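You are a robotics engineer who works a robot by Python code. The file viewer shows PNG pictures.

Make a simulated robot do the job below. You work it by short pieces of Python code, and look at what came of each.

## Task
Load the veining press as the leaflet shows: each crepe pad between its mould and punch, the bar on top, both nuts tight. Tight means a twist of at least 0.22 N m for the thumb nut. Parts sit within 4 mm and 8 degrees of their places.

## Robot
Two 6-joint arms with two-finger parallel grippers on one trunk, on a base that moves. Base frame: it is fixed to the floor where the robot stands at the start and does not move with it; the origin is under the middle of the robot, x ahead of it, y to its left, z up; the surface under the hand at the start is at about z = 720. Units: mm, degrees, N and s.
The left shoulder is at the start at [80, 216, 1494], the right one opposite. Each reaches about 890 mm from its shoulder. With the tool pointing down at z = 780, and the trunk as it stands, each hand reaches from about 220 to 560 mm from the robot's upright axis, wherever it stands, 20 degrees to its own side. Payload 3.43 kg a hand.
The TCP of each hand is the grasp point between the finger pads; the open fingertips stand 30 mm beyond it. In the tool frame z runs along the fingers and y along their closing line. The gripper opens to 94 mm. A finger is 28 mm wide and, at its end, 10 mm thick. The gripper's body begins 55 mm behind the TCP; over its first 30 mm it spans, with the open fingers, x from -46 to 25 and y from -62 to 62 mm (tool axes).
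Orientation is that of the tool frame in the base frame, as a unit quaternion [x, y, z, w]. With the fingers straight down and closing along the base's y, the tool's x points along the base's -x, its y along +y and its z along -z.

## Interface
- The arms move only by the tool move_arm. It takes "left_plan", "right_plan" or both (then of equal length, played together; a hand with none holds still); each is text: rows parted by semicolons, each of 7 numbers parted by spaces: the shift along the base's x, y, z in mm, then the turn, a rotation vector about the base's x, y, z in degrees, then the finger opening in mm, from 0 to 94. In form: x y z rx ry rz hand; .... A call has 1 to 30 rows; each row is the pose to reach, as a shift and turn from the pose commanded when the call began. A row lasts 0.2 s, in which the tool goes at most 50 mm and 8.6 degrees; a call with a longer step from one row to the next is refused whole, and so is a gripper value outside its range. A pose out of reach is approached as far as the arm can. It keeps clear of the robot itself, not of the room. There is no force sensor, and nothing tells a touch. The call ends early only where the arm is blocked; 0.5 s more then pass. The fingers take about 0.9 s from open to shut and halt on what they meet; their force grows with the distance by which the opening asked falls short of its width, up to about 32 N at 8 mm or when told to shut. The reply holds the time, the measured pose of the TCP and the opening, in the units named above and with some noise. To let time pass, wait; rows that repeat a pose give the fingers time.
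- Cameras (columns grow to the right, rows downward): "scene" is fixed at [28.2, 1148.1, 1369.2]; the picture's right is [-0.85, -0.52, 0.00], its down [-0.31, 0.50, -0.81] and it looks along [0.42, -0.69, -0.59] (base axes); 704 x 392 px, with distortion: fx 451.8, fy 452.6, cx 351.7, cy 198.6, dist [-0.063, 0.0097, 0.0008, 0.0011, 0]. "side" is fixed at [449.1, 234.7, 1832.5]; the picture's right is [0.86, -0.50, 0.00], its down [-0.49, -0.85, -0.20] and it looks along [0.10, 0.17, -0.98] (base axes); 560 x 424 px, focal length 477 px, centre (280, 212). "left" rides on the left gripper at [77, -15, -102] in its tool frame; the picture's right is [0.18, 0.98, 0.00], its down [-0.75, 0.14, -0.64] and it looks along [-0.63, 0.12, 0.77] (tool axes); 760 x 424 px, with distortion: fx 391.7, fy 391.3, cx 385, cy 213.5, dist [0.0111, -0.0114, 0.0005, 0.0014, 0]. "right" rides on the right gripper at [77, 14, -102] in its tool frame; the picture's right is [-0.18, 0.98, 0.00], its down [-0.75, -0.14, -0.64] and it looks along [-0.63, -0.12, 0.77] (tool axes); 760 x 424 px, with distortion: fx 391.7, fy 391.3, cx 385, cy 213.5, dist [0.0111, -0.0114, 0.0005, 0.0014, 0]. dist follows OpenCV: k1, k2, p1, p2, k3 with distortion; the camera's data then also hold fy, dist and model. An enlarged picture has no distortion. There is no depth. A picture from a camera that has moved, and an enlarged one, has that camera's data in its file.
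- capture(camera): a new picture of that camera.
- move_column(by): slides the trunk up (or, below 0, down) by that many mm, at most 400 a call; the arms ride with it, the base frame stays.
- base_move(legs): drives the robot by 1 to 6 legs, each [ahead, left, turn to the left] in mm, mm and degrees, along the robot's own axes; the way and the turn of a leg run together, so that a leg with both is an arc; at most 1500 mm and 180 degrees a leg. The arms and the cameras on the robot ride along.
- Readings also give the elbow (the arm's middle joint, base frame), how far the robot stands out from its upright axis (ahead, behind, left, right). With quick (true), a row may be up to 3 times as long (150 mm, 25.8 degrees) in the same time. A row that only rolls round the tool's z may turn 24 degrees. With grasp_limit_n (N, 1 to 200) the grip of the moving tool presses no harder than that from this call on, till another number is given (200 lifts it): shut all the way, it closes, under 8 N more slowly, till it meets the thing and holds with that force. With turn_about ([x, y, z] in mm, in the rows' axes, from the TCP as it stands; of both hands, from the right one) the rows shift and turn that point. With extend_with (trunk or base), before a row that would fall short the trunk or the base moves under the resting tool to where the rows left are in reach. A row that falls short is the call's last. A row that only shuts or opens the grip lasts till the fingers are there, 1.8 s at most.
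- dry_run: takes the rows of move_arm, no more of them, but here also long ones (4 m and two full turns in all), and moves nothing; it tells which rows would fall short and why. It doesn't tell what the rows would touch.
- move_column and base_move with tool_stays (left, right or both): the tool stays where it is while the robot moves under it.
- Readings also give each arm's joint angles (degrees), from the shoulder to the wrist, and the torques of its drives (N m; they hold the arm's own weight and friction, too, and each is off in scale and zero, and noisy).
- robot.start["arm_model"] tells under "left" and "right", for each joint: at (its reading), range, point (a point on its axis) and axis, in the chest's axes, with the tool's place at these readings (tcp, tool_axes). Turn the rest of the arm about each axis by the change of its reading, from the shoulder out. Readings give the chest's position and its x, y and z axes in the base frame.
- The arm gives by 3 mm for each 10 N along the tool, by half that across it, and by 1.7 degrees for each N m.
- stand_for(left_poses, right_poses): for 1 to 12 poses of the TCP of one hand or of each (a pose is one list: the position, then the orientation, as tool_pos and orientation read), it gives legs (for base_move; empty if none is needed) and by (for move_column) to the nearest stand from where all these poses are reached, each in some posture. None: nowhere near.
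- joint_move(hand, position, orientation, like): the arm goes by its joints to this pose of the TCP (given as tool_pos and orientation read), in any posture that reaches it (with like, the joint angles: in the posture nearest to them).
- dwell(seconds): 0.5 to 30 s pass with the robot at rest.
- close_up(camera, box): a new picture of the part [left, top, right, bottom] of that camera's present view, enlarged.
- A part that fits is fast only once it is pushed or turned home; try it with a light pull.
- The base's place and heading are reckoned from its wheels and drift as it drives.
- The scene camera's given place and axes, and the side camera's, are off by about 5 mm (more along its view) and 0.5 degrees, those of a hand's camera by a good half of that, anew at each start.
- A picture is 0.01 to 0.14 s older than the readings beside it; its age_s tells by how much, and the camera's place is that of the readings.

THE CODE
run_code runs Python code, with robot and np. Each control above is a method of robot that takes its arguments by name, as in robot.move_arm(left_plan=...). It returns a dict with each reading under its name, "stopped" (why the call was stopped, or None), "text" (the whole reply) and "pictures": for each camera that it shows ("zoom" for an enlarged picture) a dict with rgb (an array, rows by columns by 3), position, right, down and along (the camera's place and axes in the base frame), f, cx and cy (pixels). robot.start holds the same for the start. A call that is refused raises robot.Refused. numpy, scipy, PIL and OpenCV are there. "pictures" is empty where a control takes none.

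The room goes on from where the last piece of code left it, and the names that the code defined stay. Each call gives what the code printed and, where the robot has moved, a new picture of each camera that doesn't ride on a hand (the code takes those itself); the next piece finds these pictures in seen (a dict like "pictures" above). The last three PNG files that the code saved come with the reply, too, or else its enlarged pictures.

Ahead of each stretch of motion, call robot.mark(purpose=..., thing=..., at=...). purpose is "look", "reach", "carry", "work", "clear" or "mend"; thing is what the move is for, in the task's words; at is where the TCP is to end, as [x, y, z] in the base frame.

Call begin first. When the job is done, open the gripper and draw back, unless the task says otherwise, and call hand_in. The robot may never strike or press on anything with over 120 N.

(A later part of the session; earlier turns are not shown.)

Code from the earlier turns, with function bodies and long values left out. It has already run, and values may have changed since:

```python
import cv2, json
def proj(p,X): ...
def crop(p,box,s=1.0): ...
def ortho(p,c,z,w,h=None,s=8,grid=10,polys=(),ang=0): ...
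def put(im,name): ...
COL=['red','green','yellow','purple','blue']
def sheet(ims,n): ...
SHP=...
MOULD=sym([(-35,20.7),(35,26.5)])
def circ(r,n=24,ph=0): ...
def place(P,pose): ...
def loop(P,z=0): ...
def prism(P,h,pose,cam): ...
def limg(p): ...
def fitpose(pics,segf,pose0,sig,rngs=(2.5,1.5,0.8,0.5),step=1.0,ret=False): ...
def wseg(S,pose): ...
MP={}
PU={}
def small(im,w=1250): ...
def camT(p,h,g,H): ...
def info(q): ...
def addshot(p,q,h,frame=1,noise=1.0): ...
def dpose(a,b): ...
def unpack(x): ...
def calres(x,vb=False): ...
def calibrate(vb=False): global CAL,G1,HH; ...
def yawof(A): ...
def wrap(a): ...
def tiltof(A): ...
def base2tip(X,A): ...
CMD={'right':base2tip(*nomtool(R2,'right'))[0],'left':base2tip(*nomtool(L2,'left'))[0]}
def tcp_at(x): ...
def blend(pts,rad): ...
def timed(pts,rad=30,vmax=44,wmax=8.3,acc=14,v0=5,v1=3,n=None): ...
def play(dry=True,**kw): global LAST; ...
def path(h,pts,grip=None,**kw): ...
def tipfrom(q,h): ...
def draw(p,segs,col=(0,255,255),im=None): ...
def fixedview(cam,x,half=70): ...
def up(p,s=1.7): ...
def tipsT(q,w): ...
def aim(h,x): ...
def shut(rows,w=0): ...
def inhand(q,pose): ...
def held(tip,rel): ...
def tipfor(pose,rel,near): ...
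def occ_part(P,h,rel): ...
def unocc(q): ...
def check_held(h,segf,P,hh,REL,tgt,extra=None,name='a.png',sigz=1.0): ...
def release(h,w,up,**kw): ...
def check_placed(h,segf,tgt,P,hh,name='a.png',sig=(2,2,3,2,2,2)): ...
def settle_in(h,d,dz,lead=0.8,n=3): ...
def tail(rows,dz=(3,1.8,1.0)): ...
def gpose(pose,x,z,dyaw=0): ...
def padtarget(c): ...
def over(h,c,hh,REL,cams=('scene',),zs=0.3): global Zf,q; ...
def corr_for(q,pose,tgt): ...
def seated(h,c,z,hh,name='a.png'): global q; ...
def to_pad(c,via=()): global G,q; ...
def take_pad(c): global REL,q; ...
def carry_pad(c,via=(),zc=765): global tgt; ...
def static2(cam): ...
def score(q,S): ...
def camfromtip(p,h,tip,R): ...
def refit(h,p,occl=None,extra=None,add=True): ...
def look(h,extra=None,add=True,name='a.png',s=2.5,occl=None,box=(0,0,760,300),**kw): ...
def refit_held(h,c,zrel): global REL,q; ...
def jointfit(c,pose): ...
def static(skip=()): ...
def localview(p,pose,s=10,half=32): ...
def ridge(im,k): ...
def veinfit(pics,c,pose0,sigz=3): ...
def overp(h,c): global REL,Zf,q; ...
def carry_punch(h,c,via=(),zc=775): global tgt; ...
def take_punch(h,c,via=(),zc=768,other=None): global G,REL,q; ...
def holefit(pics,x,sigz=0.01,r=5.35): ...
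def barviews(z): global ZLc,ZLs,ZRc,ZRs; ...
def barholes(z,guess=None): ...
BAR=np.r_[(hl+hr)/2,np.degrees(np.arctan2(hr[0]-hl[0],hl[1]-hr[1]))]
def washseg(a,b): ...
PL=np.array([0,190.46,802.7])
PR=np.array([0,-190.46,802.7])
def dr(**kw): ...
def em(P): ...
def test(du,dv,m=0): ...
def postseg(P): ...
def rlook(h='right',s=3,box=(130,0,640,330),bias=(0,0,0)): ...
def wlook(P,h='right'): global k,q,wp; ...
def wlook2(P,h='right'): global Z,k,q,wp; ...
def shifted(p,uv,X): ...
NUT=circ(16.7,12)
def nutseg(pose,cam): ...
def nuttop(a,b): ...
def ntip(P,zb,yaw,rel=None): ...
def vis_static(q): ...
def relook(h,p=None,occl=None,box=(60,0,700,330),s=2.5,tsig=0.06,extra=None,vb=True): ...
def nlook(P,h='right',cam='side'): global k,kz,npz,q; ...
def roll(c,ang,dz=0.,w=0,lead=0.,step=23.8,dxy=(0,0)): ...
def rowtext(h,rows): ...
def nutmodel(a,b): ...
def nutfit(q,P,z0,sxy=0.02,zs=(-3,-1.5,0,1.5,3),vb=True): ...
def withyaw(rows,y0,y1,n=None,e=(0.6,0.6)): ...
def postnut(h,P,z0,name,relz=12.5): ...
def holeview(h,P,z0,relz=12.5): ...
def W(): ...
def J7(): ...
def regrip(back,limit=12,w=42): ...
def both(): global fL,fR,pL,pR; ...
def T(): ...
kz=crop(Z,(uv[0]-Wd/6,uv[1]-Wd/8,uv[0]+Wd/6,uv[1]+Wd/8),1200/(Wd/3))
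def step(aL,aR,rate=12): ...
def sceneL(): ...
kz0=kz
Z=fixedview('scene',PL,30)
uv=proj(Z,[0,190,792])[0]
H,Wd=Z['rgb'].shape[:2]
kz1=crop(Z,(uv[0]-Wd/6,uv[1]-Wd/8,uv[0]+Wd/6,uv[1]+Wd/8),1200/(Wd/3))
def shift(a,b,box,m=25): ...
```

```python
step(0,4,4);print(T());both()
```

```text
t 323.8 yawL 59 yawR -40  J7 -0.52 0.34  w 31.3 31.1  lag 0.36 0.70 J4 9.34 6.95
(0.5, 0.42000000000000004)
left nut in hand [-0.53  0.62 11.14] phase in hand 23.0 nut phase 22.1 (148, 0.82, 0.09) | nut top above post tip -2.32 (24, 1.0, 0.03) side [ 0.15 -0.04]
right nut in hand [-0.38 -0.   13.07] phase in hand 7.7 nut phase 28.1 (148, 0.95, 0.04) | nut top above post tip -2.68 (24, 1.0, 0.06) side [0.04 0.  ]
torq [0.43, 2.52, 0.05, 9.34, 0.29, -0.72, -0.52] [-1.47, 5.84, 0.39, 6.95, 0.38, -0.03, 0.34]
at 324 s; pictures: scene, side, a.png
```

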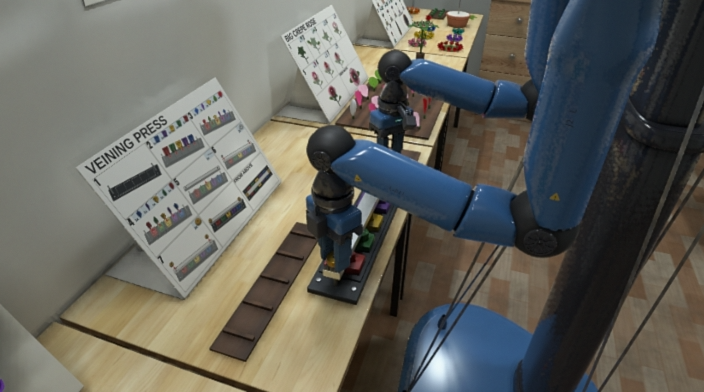

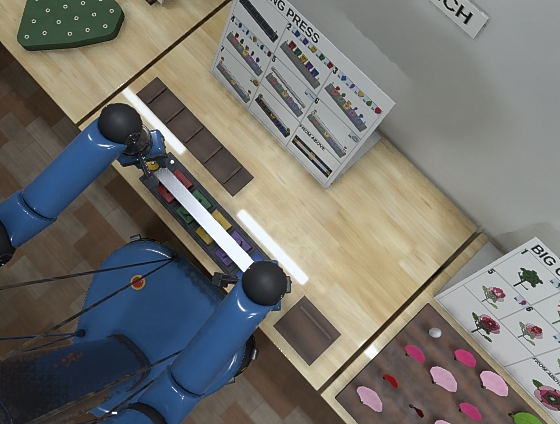

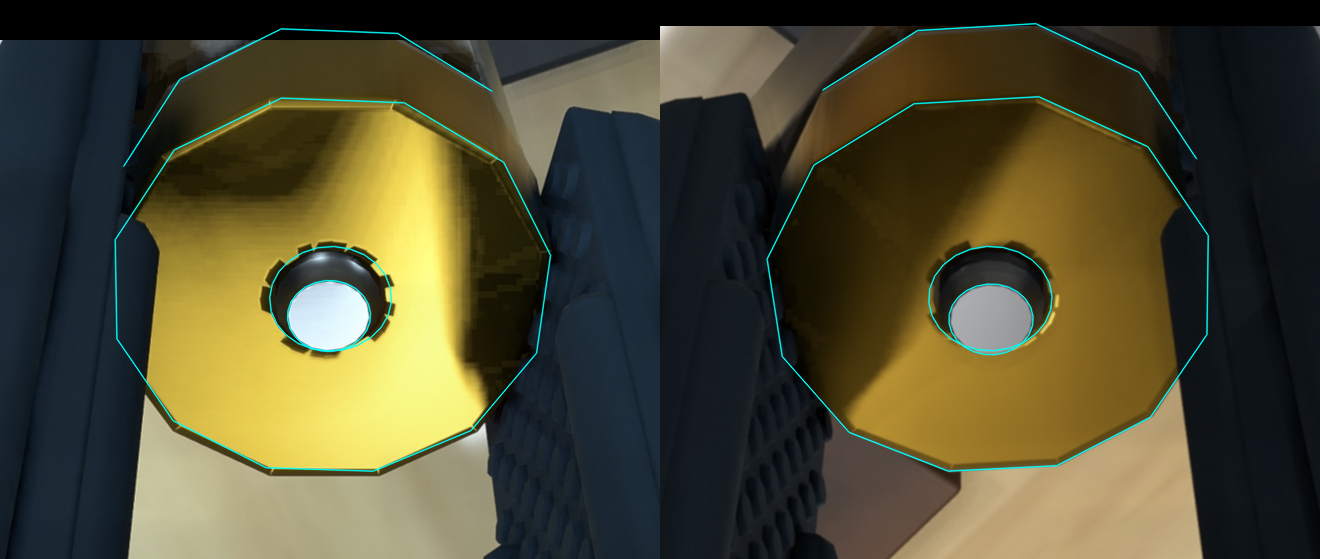

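```python
robot.mark(purpose='clear',thing='both thumb nuts',at=tcp_at([-20,-300,835]))
play(left=[np.r_[CMD['left'],66]],right=[np.r_[CMD['right'],66]])
both()
Z=fixedview('scene',PL,30);uv=proj(Z,[0,190,792])[0];H,Wd=Z['rgb'].shape[:2];kz1=crop(Z,(uv[0]-Wd/6,uv[1]-Wd/8,uv[0]+Wd/6,uv[1]+Wd/8),1200/(Wd/3))
put(kz1['rgb'],'b.png')
qL=relook('left',occl=occ_part(NUT,16,np.array([0,0,12,0])));qR=relook('right',occl=occ_part(NUT,16,np.array([0,0,12,0])))
put(sheet([cv2.resize(draw(qL,qL['S']),None,fx=.75,fy=.75),cv2.resize(draw(qR,qR['S']),None,fx=.75,fy=.75)],1),'c.png')
```

```text
t 325.6 1 rows left cmd [  0.3  190.56 787.97  58.8 ] read-cmd [-2.76  1.69  1.21 -0.3 ] w 66.2 chest 1349.7
t 325.6 1 rows right cmd [  -0.58 -185.6   788.89  -40.3 ] read-cmd [-1.9  -3.15 -1.59 -0.35] w 65.6 chest 1349.7
left nut in hand [ 0.24 -1.28 10.72] phase in hand 26.1 nut phase 24.8 (228, 0.83, 0.08) | nut top above post tip -1.96 (24, 1.0, 0.05) side [-0.27  0.1 ]
right nut in hand [ 1.9   0.28 13.16] phase in hand 8.8 nut phase 28.1 (252, 0.9, 0.08) | nut top above post tip -2.87 (24, 1.0, 0.02) side [-0.16 -0.14]
torq [0.42, 4.55, 0.01, 10.34, -0.02, -0.06, -0.03] [-0.74, 5.76, 0.17, 7.14, 0.17, -0.06, -0.05]
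  cands [(180, [-1.1, 1.5, 1.6]), (180, [-1.1, -2.8, 1.6]), (180, [-1.1, 1.6, 1.6]), (179, [-1.1, 1.6, 1.6]), (179, [-1.1, 1.6, 1.6]), (179, [-1.1, 1.5, 1.6])]
left (267, 0.68, 0.08) tip [ -0.83 192.1  789.59  58.6 ] tilt [-0.12  0.54] true-cmd [-1.13  1.54  1.62 -0.2 ] pic-cmd [-2.18 -1.4   0.95]
  cands [(185, [-1.1, 2.9, 14.1]), (175, [-0.7, -3.3, -1.9]), (173, [-0.7, -3.4, -1.9]), (165, [-0.2, -5.1, -3.2]), (164, [-0.2, -5.0, -3.1]), (164, [-0.2, -5.0, -3.1])]
right (218, 0.92, 0.05) tip [  -1.65 -182.67  803.01  -40.46] tilt [ 0.07 -0.28] true-cmd [-1.07  2.93 14.11 -0.16] pic-cmd [-2.44 -1.83 -2.87]
at 326 s; pictures: scene, side, a.png, b.png, c.png
```

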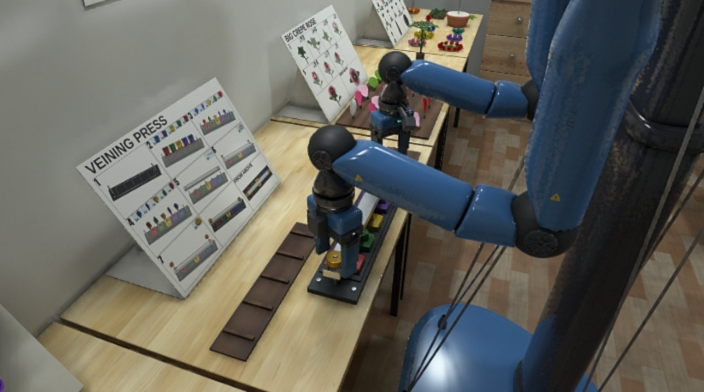

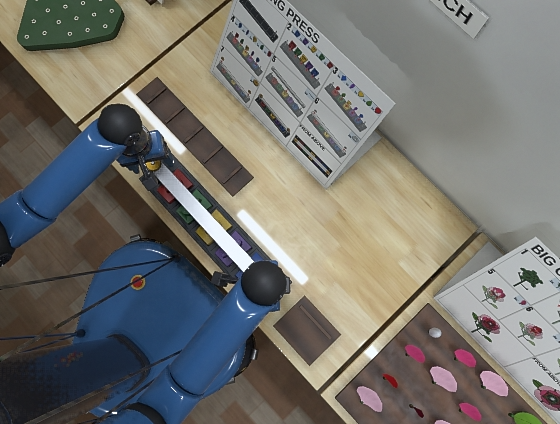

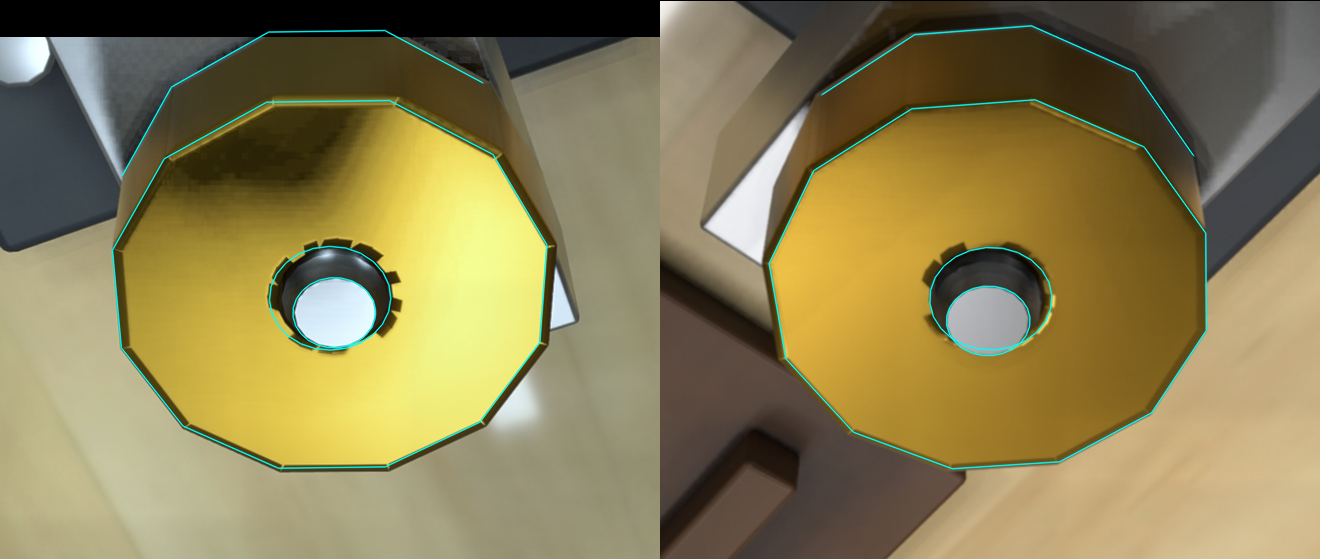

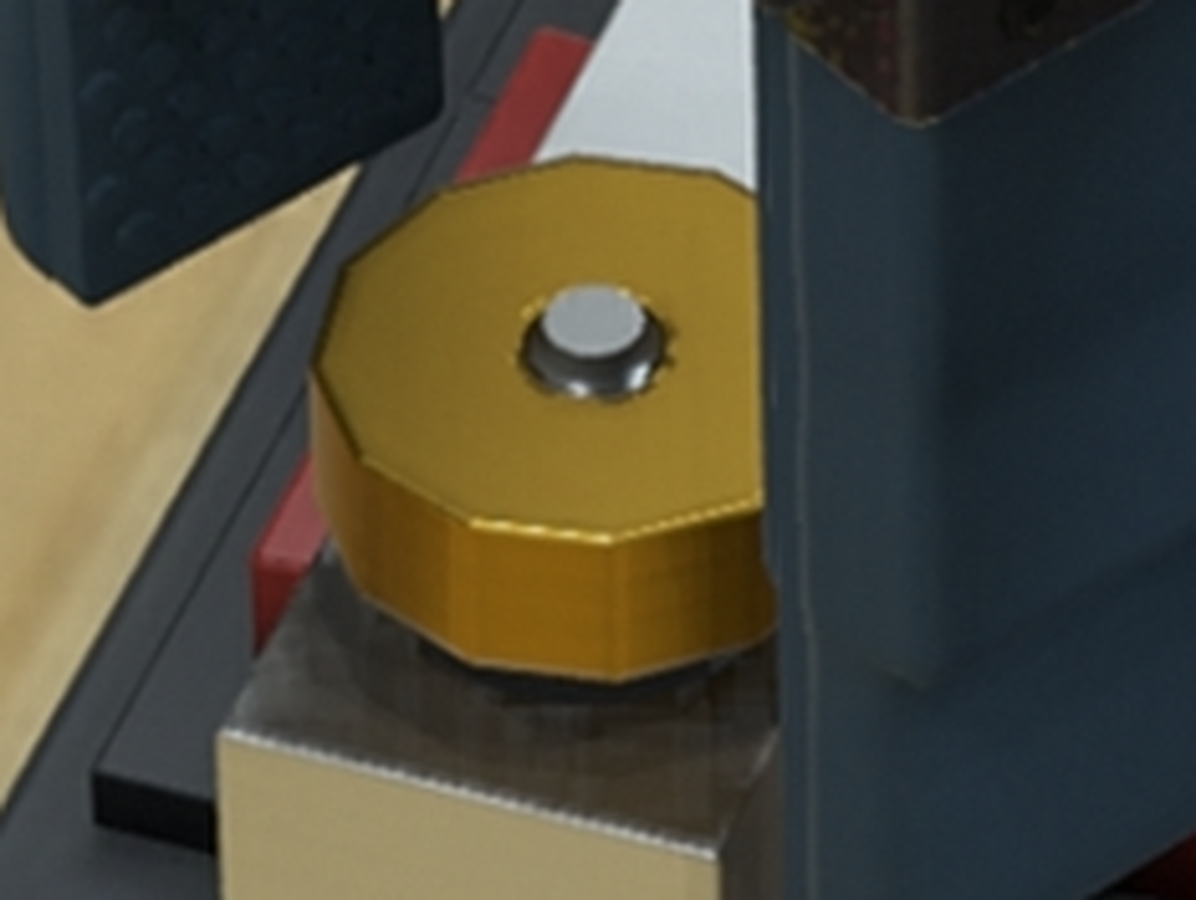

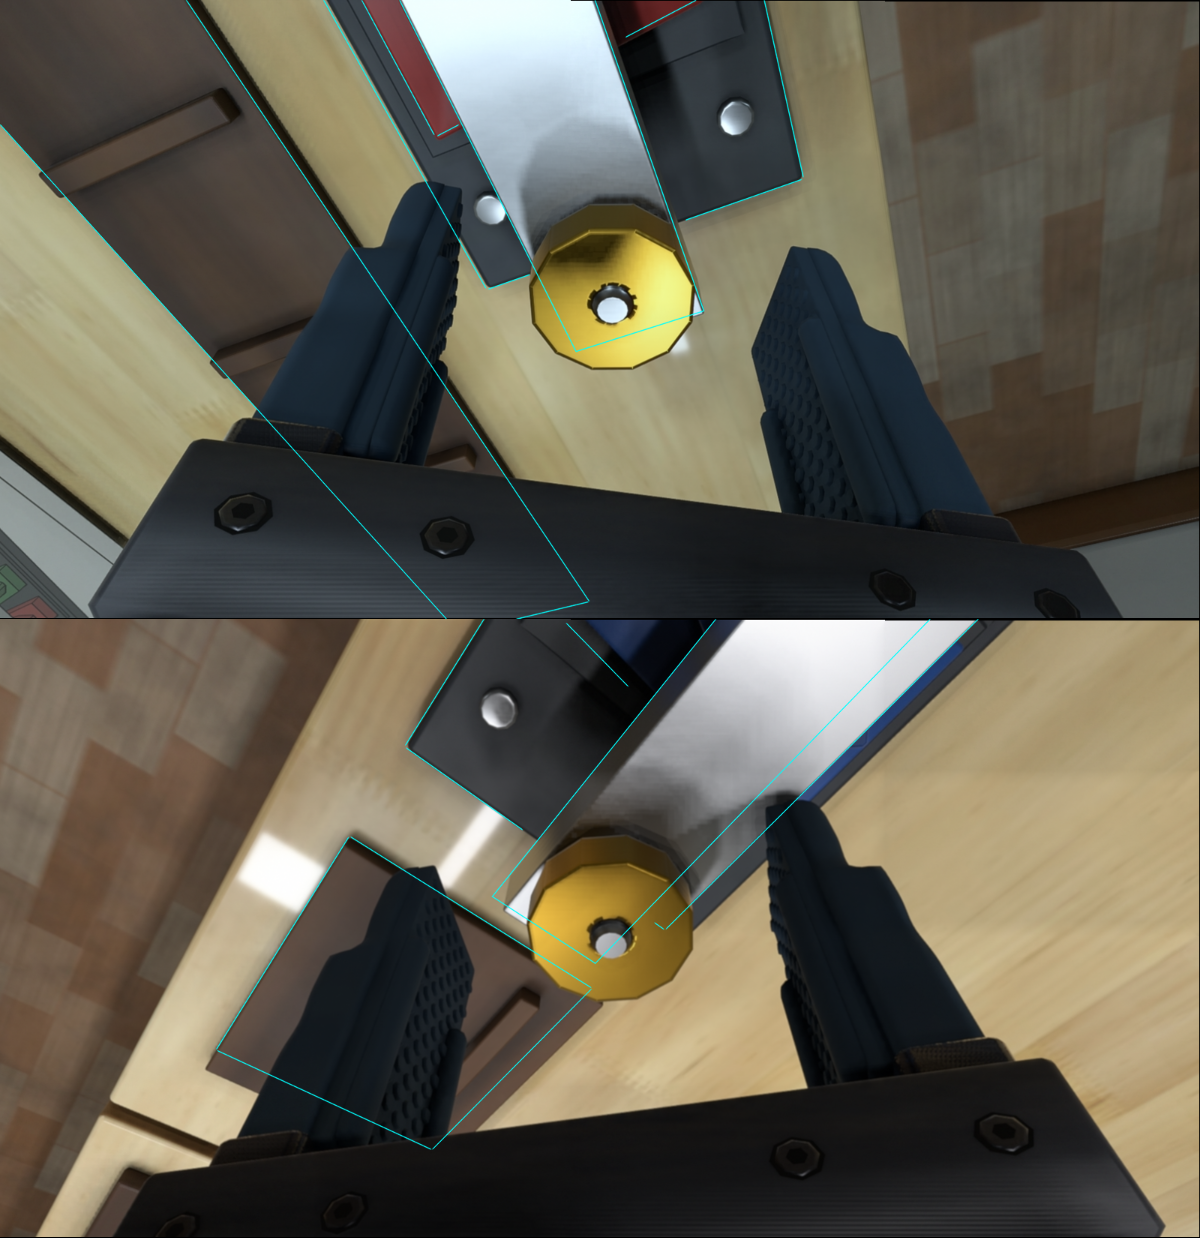

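```python
cl=CMD['left'].copy();c=CMD['right'].copy()
rL=path('left',[cl+[0,0,40,0],[70,370,836,cl[3]]],rad=25);rR=path('right',[c+[0,0,40,0],[25,-335,836,c[3]]],rad=25,n=len(rL))
print(np.round(rL[:4]),np.round(rR[:4]))
robot.mark(purpose='clear',thing='both thumb nuts',at=tcp_at(rR[-1]))
play(left=rL,right=rR)
ims=[]
for P in (PL,PR):
    Z=fixedview('scene',P,30);uv=proj(Z,P-[0,0,12])[0];H,Wd=Z['rgb'].shape[:2];kk=crop(Z,(uv[0]-Wd/7,uv[1]-Wd/7,uv[0]+Wd/7,uv[1]+Wd/7),680/(2*Wd/7));ims.append(kk)
put(sheet([a['rgb'] for a in ims],2),'a.png')
Z=fixedview('scene',[0,40,765],130);put(small(Z['rgb']),'b.png')
Zs=fixedview('side',[0,0,770],260);put(ortho(Zs,(0,0),766,470,130,s=2.9,grid=50),'c.png')
```

```text
[[  0. 191. 799.  59.  66.]
 [  2. 194. 818.  59.  66.]
 [  7. 208. 828.  59.  66.]
 [ 18. 235. 830.  59.  66.]] [[  -1. -186.  798.  -40.   66.]
 [  -0. -187.  816.  -40.   66.]
 [   2. -198.  827.  -40.   66.]
 [   5. -220.  831.  -40.   66.]]
t 328.0 10 rows left cmd [ 70.  370.  836.   58.8] read-cmd [-2.17  3.97 -0.79 -0.21] w 66.2 chest 1349.7
t 328.0 10 rows right cmd [  25.  -335.   836.   -40.3] read-cmd [-1.71 -2.31 -0.82 -0.35] w 65.6 chest 1349.7
at 328 s; pictures: scene, side, a.png, b.png, c.png
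```

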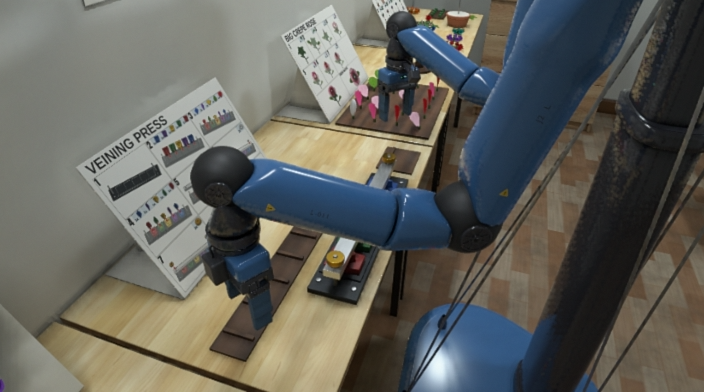

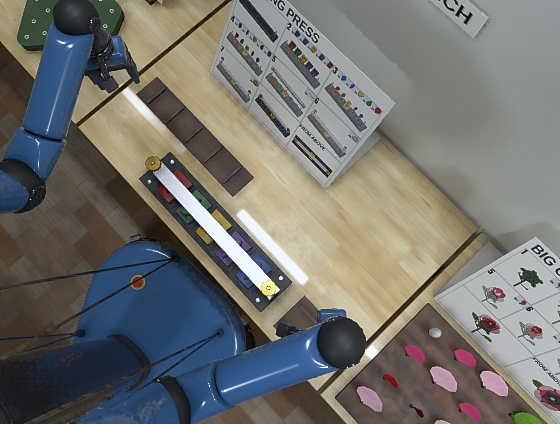

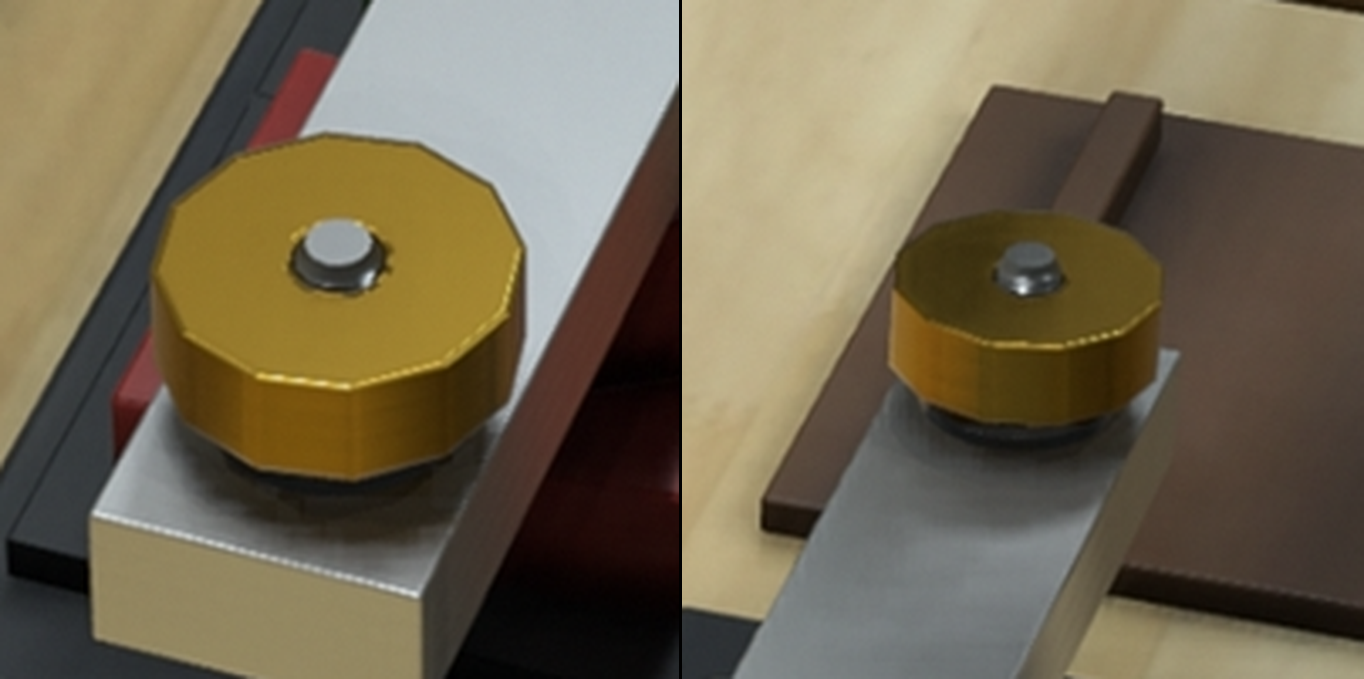

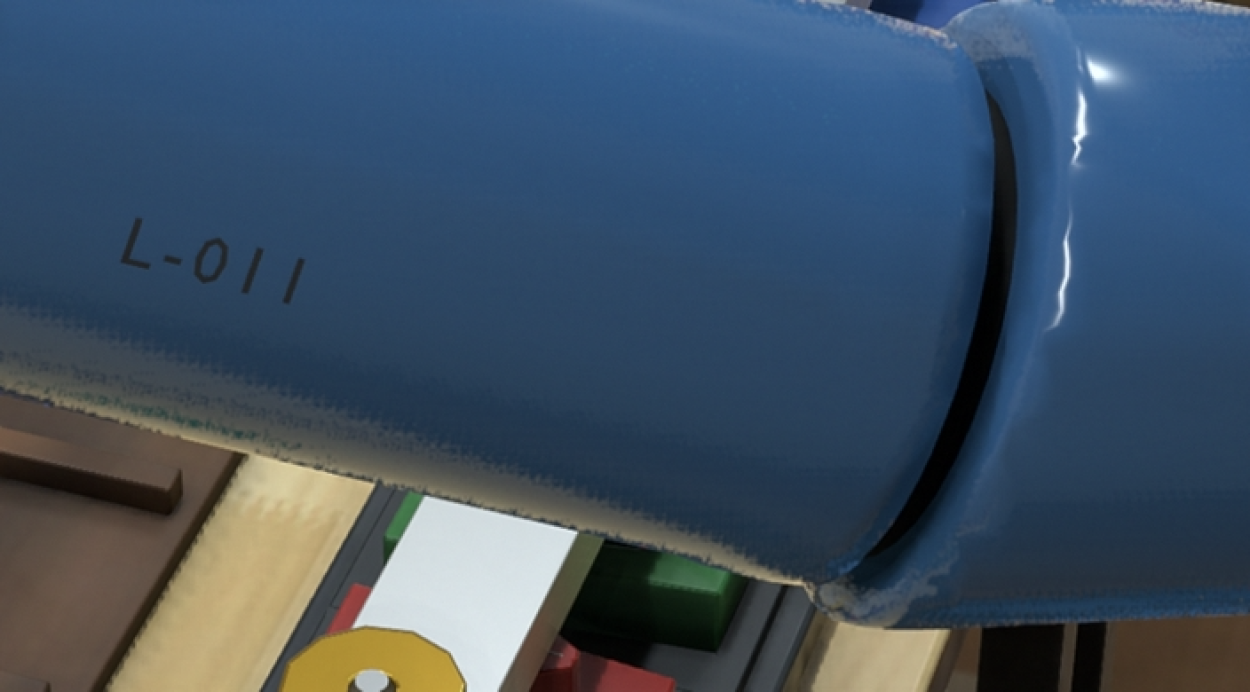

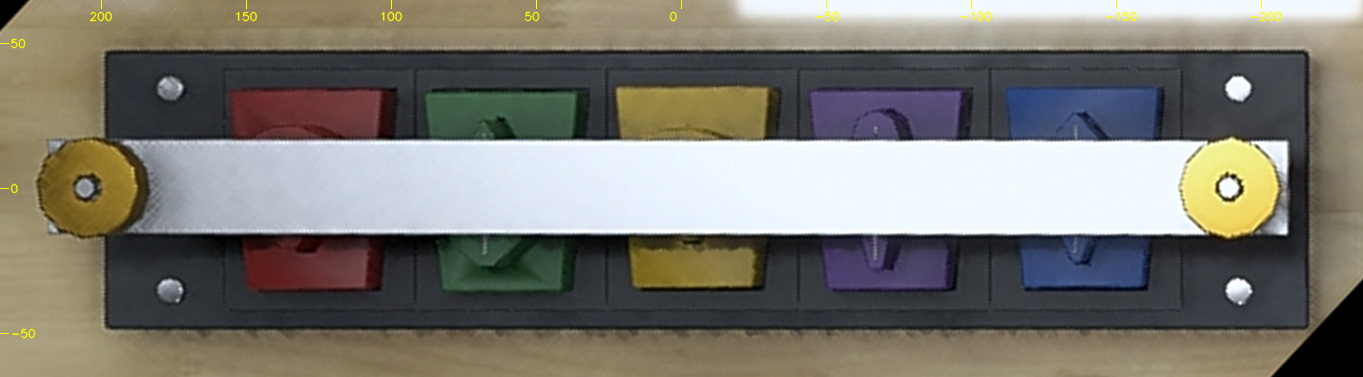

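```python
V={}
for n,P in (('L',PL),('R',PR)):
    sc=fixedview('scene',P-[0,0,10],30);sd=fixedview('side',P-[0,0,10],30)
    out=[]
    for cam in (sc,sd):limg(cam)
    # post tip first, in each camera, then everything relative to it
    pt,st=fitpose([sc],lambda a,b:loop(circ(3.1,24)),np.r_[P,0],[1,.001,1,.01],rngs=(1.0,.6,.4),step=0.3)
    best=[]
    for ph in range(0,30,5):
        f,s=fitpose([sc],lambda a,b:np.r_[loop(circ(16.75,12),-0.3),prism(circ(16.85,12),11.6,a,b)[12:]],np.r_[pt[:2],pt[2]-2.2,ph],[.05,.001,2,6],rngs=(1.5,1,.6),step=0.5);best.append((s[0]*s[1],f,s))
    best.sort(key=lambda a:-a[0]);f,s=best[0][1:]
    sg=1 if n=='L' else -1
    def barend(a,b):
        e=20.1*sg;return np.array([[[-16,e,0],[16,e,0]] if n=='L' else [[-16,e,0],[-10,e,0]],[[-16,e,0],[-16,e-sg*70,0]],[[16,-sg*25,0],[16,-sg*60,0]]],float)
    b0=np.r_[place(np.array([[0,190.4*sg,0]]),BAR)[0],BAR[3]]
    b,sb=fitpose([sc,sd],barend,b0,[1,1.5,1.5,.01],rngs=(1.5,1,.6),step=0.5)
    print(n,'post',pt[:3],st,'nut top - tip %.2f'%(f[2]-pt[2]),s,'bar end',b[:3],'was',b0[:3],sb,'nut top - bar top %.2f'%(f[2]-b[2]))
    uv=proj(sc,P-[0,0,12])[0];H,Wd=sc['rgb'].shape[:2];kk=crop(sc,(uv[0]-Wd/7,uv[1]-Wd/7,uv[0]+Wd/7,uv[1]+Wd/7),680/(2*Wd/7))
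    V[n]=draw(kk,np.r_[wseg(nutmodel(f,kk),f),wseg(barend(0,0),b),wseg(loop(circ(12)),np.r_[P[:2],b[2]+2,0])])
put(sheet([V['L'],V['R']],2),'a.png')
ims=[]
for v in (95,-95):
    Zs=fixedview('side',[0,v,760],125)
    S=np.concatenate([wseg(loop(MOULD),MP[c]) for c in COL]+[wseg(loop(SHP[c]),PU[c]) for c in COL])
    Zd=dict(Zs);Zd['rgb']=draw(Zs,S);ims.append(ortho(Zd,(0,v),760,250,100,s=5.4,grid=50))
put(sheet(ims,1),'b.png')
```

```text
L post [  0.11 190.46 802.99] (24, 1.0, 0.05) nut top - tip -1.92 (243, 0.79, 0.16) bar end [  0.6  191.45 782.99] was [  0.5  191.18 782.81] (517, 0.84, 0.12) nut top - bar top 18.07
R post [   0.13 -190.46  802.92] (24, 0.92, 0.07) nut top - tip -3.03 (258, 0.51, 0.25) bar end [   0.13 -189.56  782.25] was [  -0.22 -189.62  782.81] (414, 0.82, 0.11) nut top - bar top 17.64
at 328 s; pictures: a.png, b.png
```

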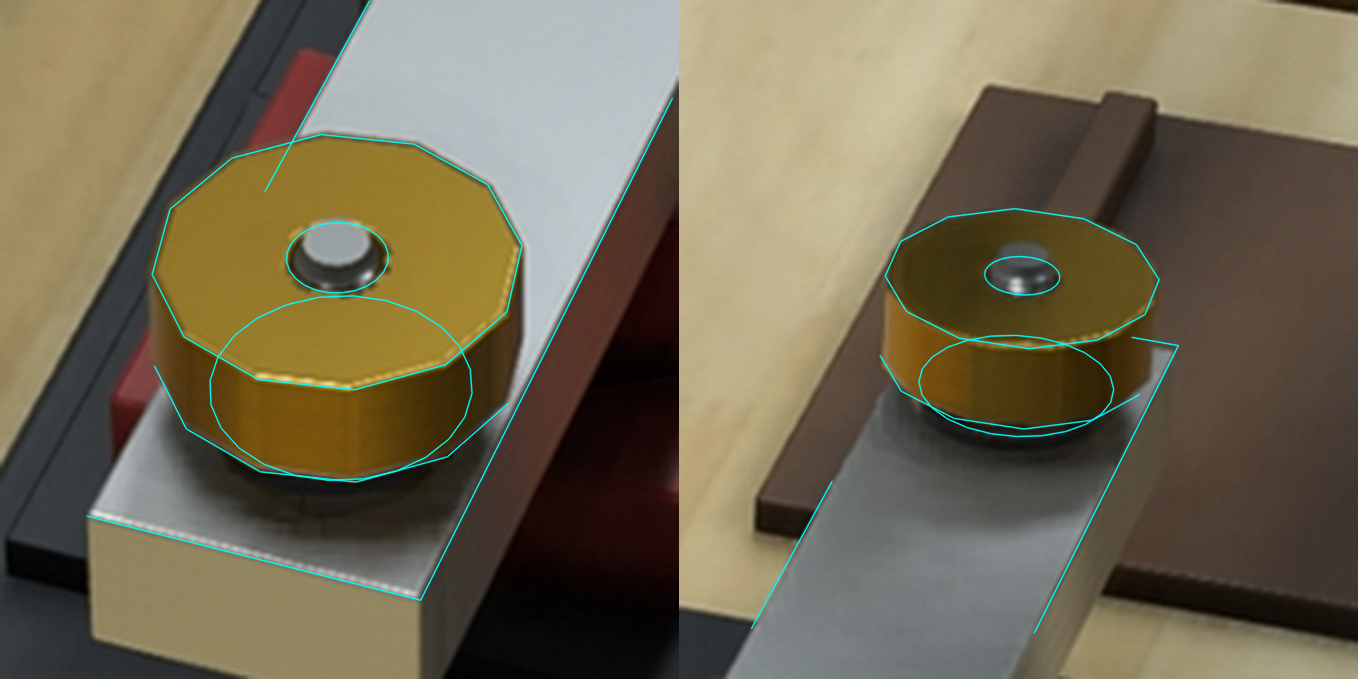

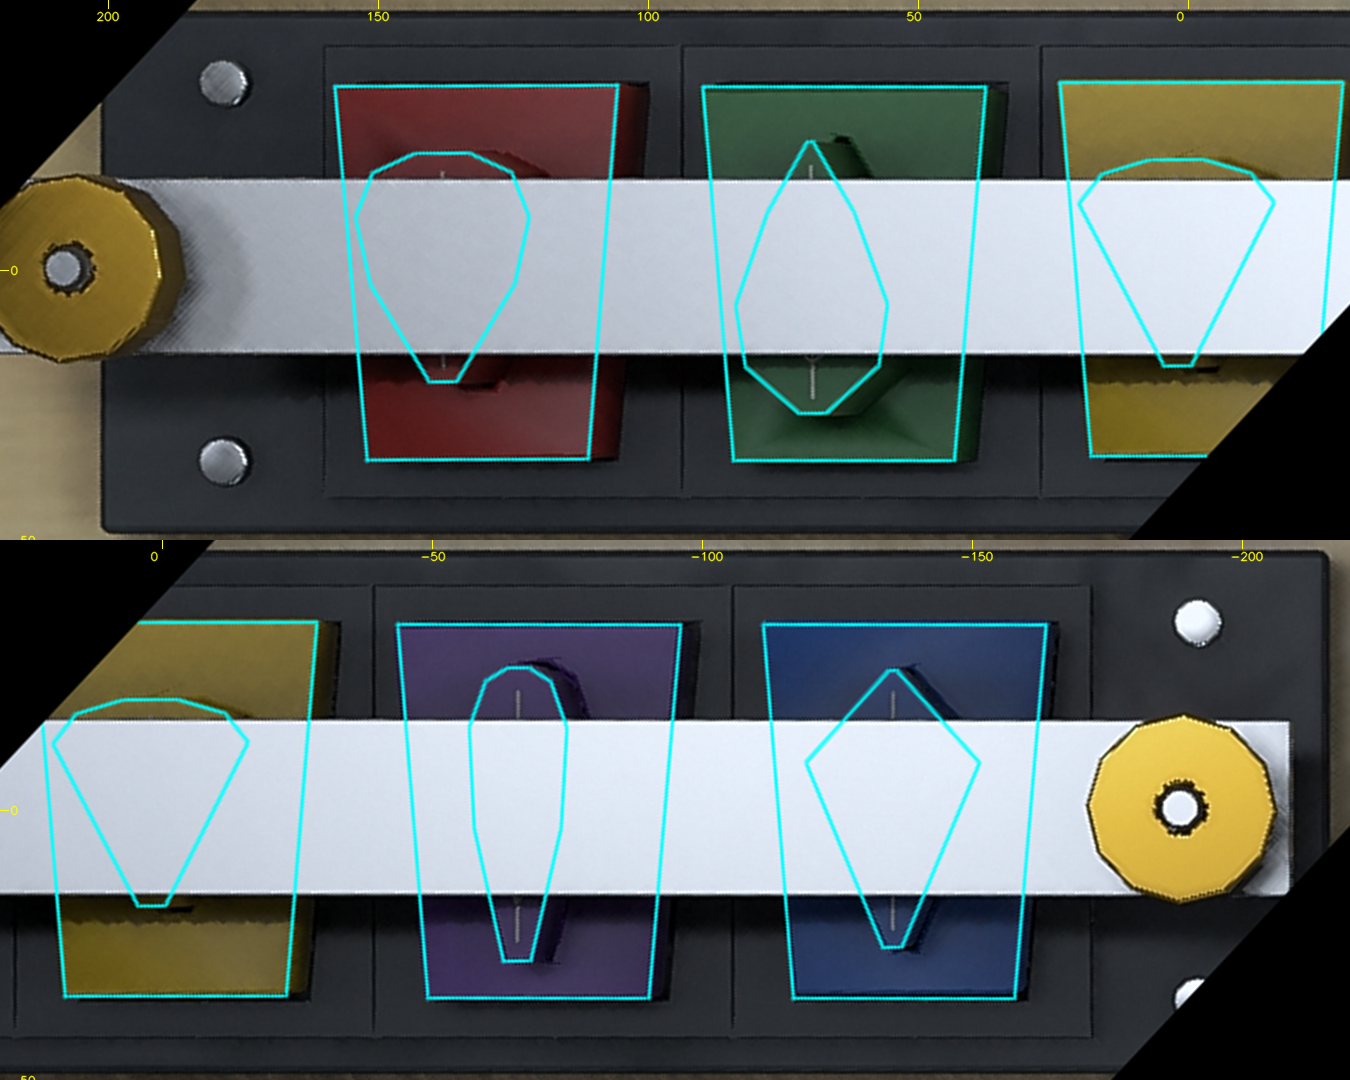

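Request:
hand_in()

```text
Handed in.
```

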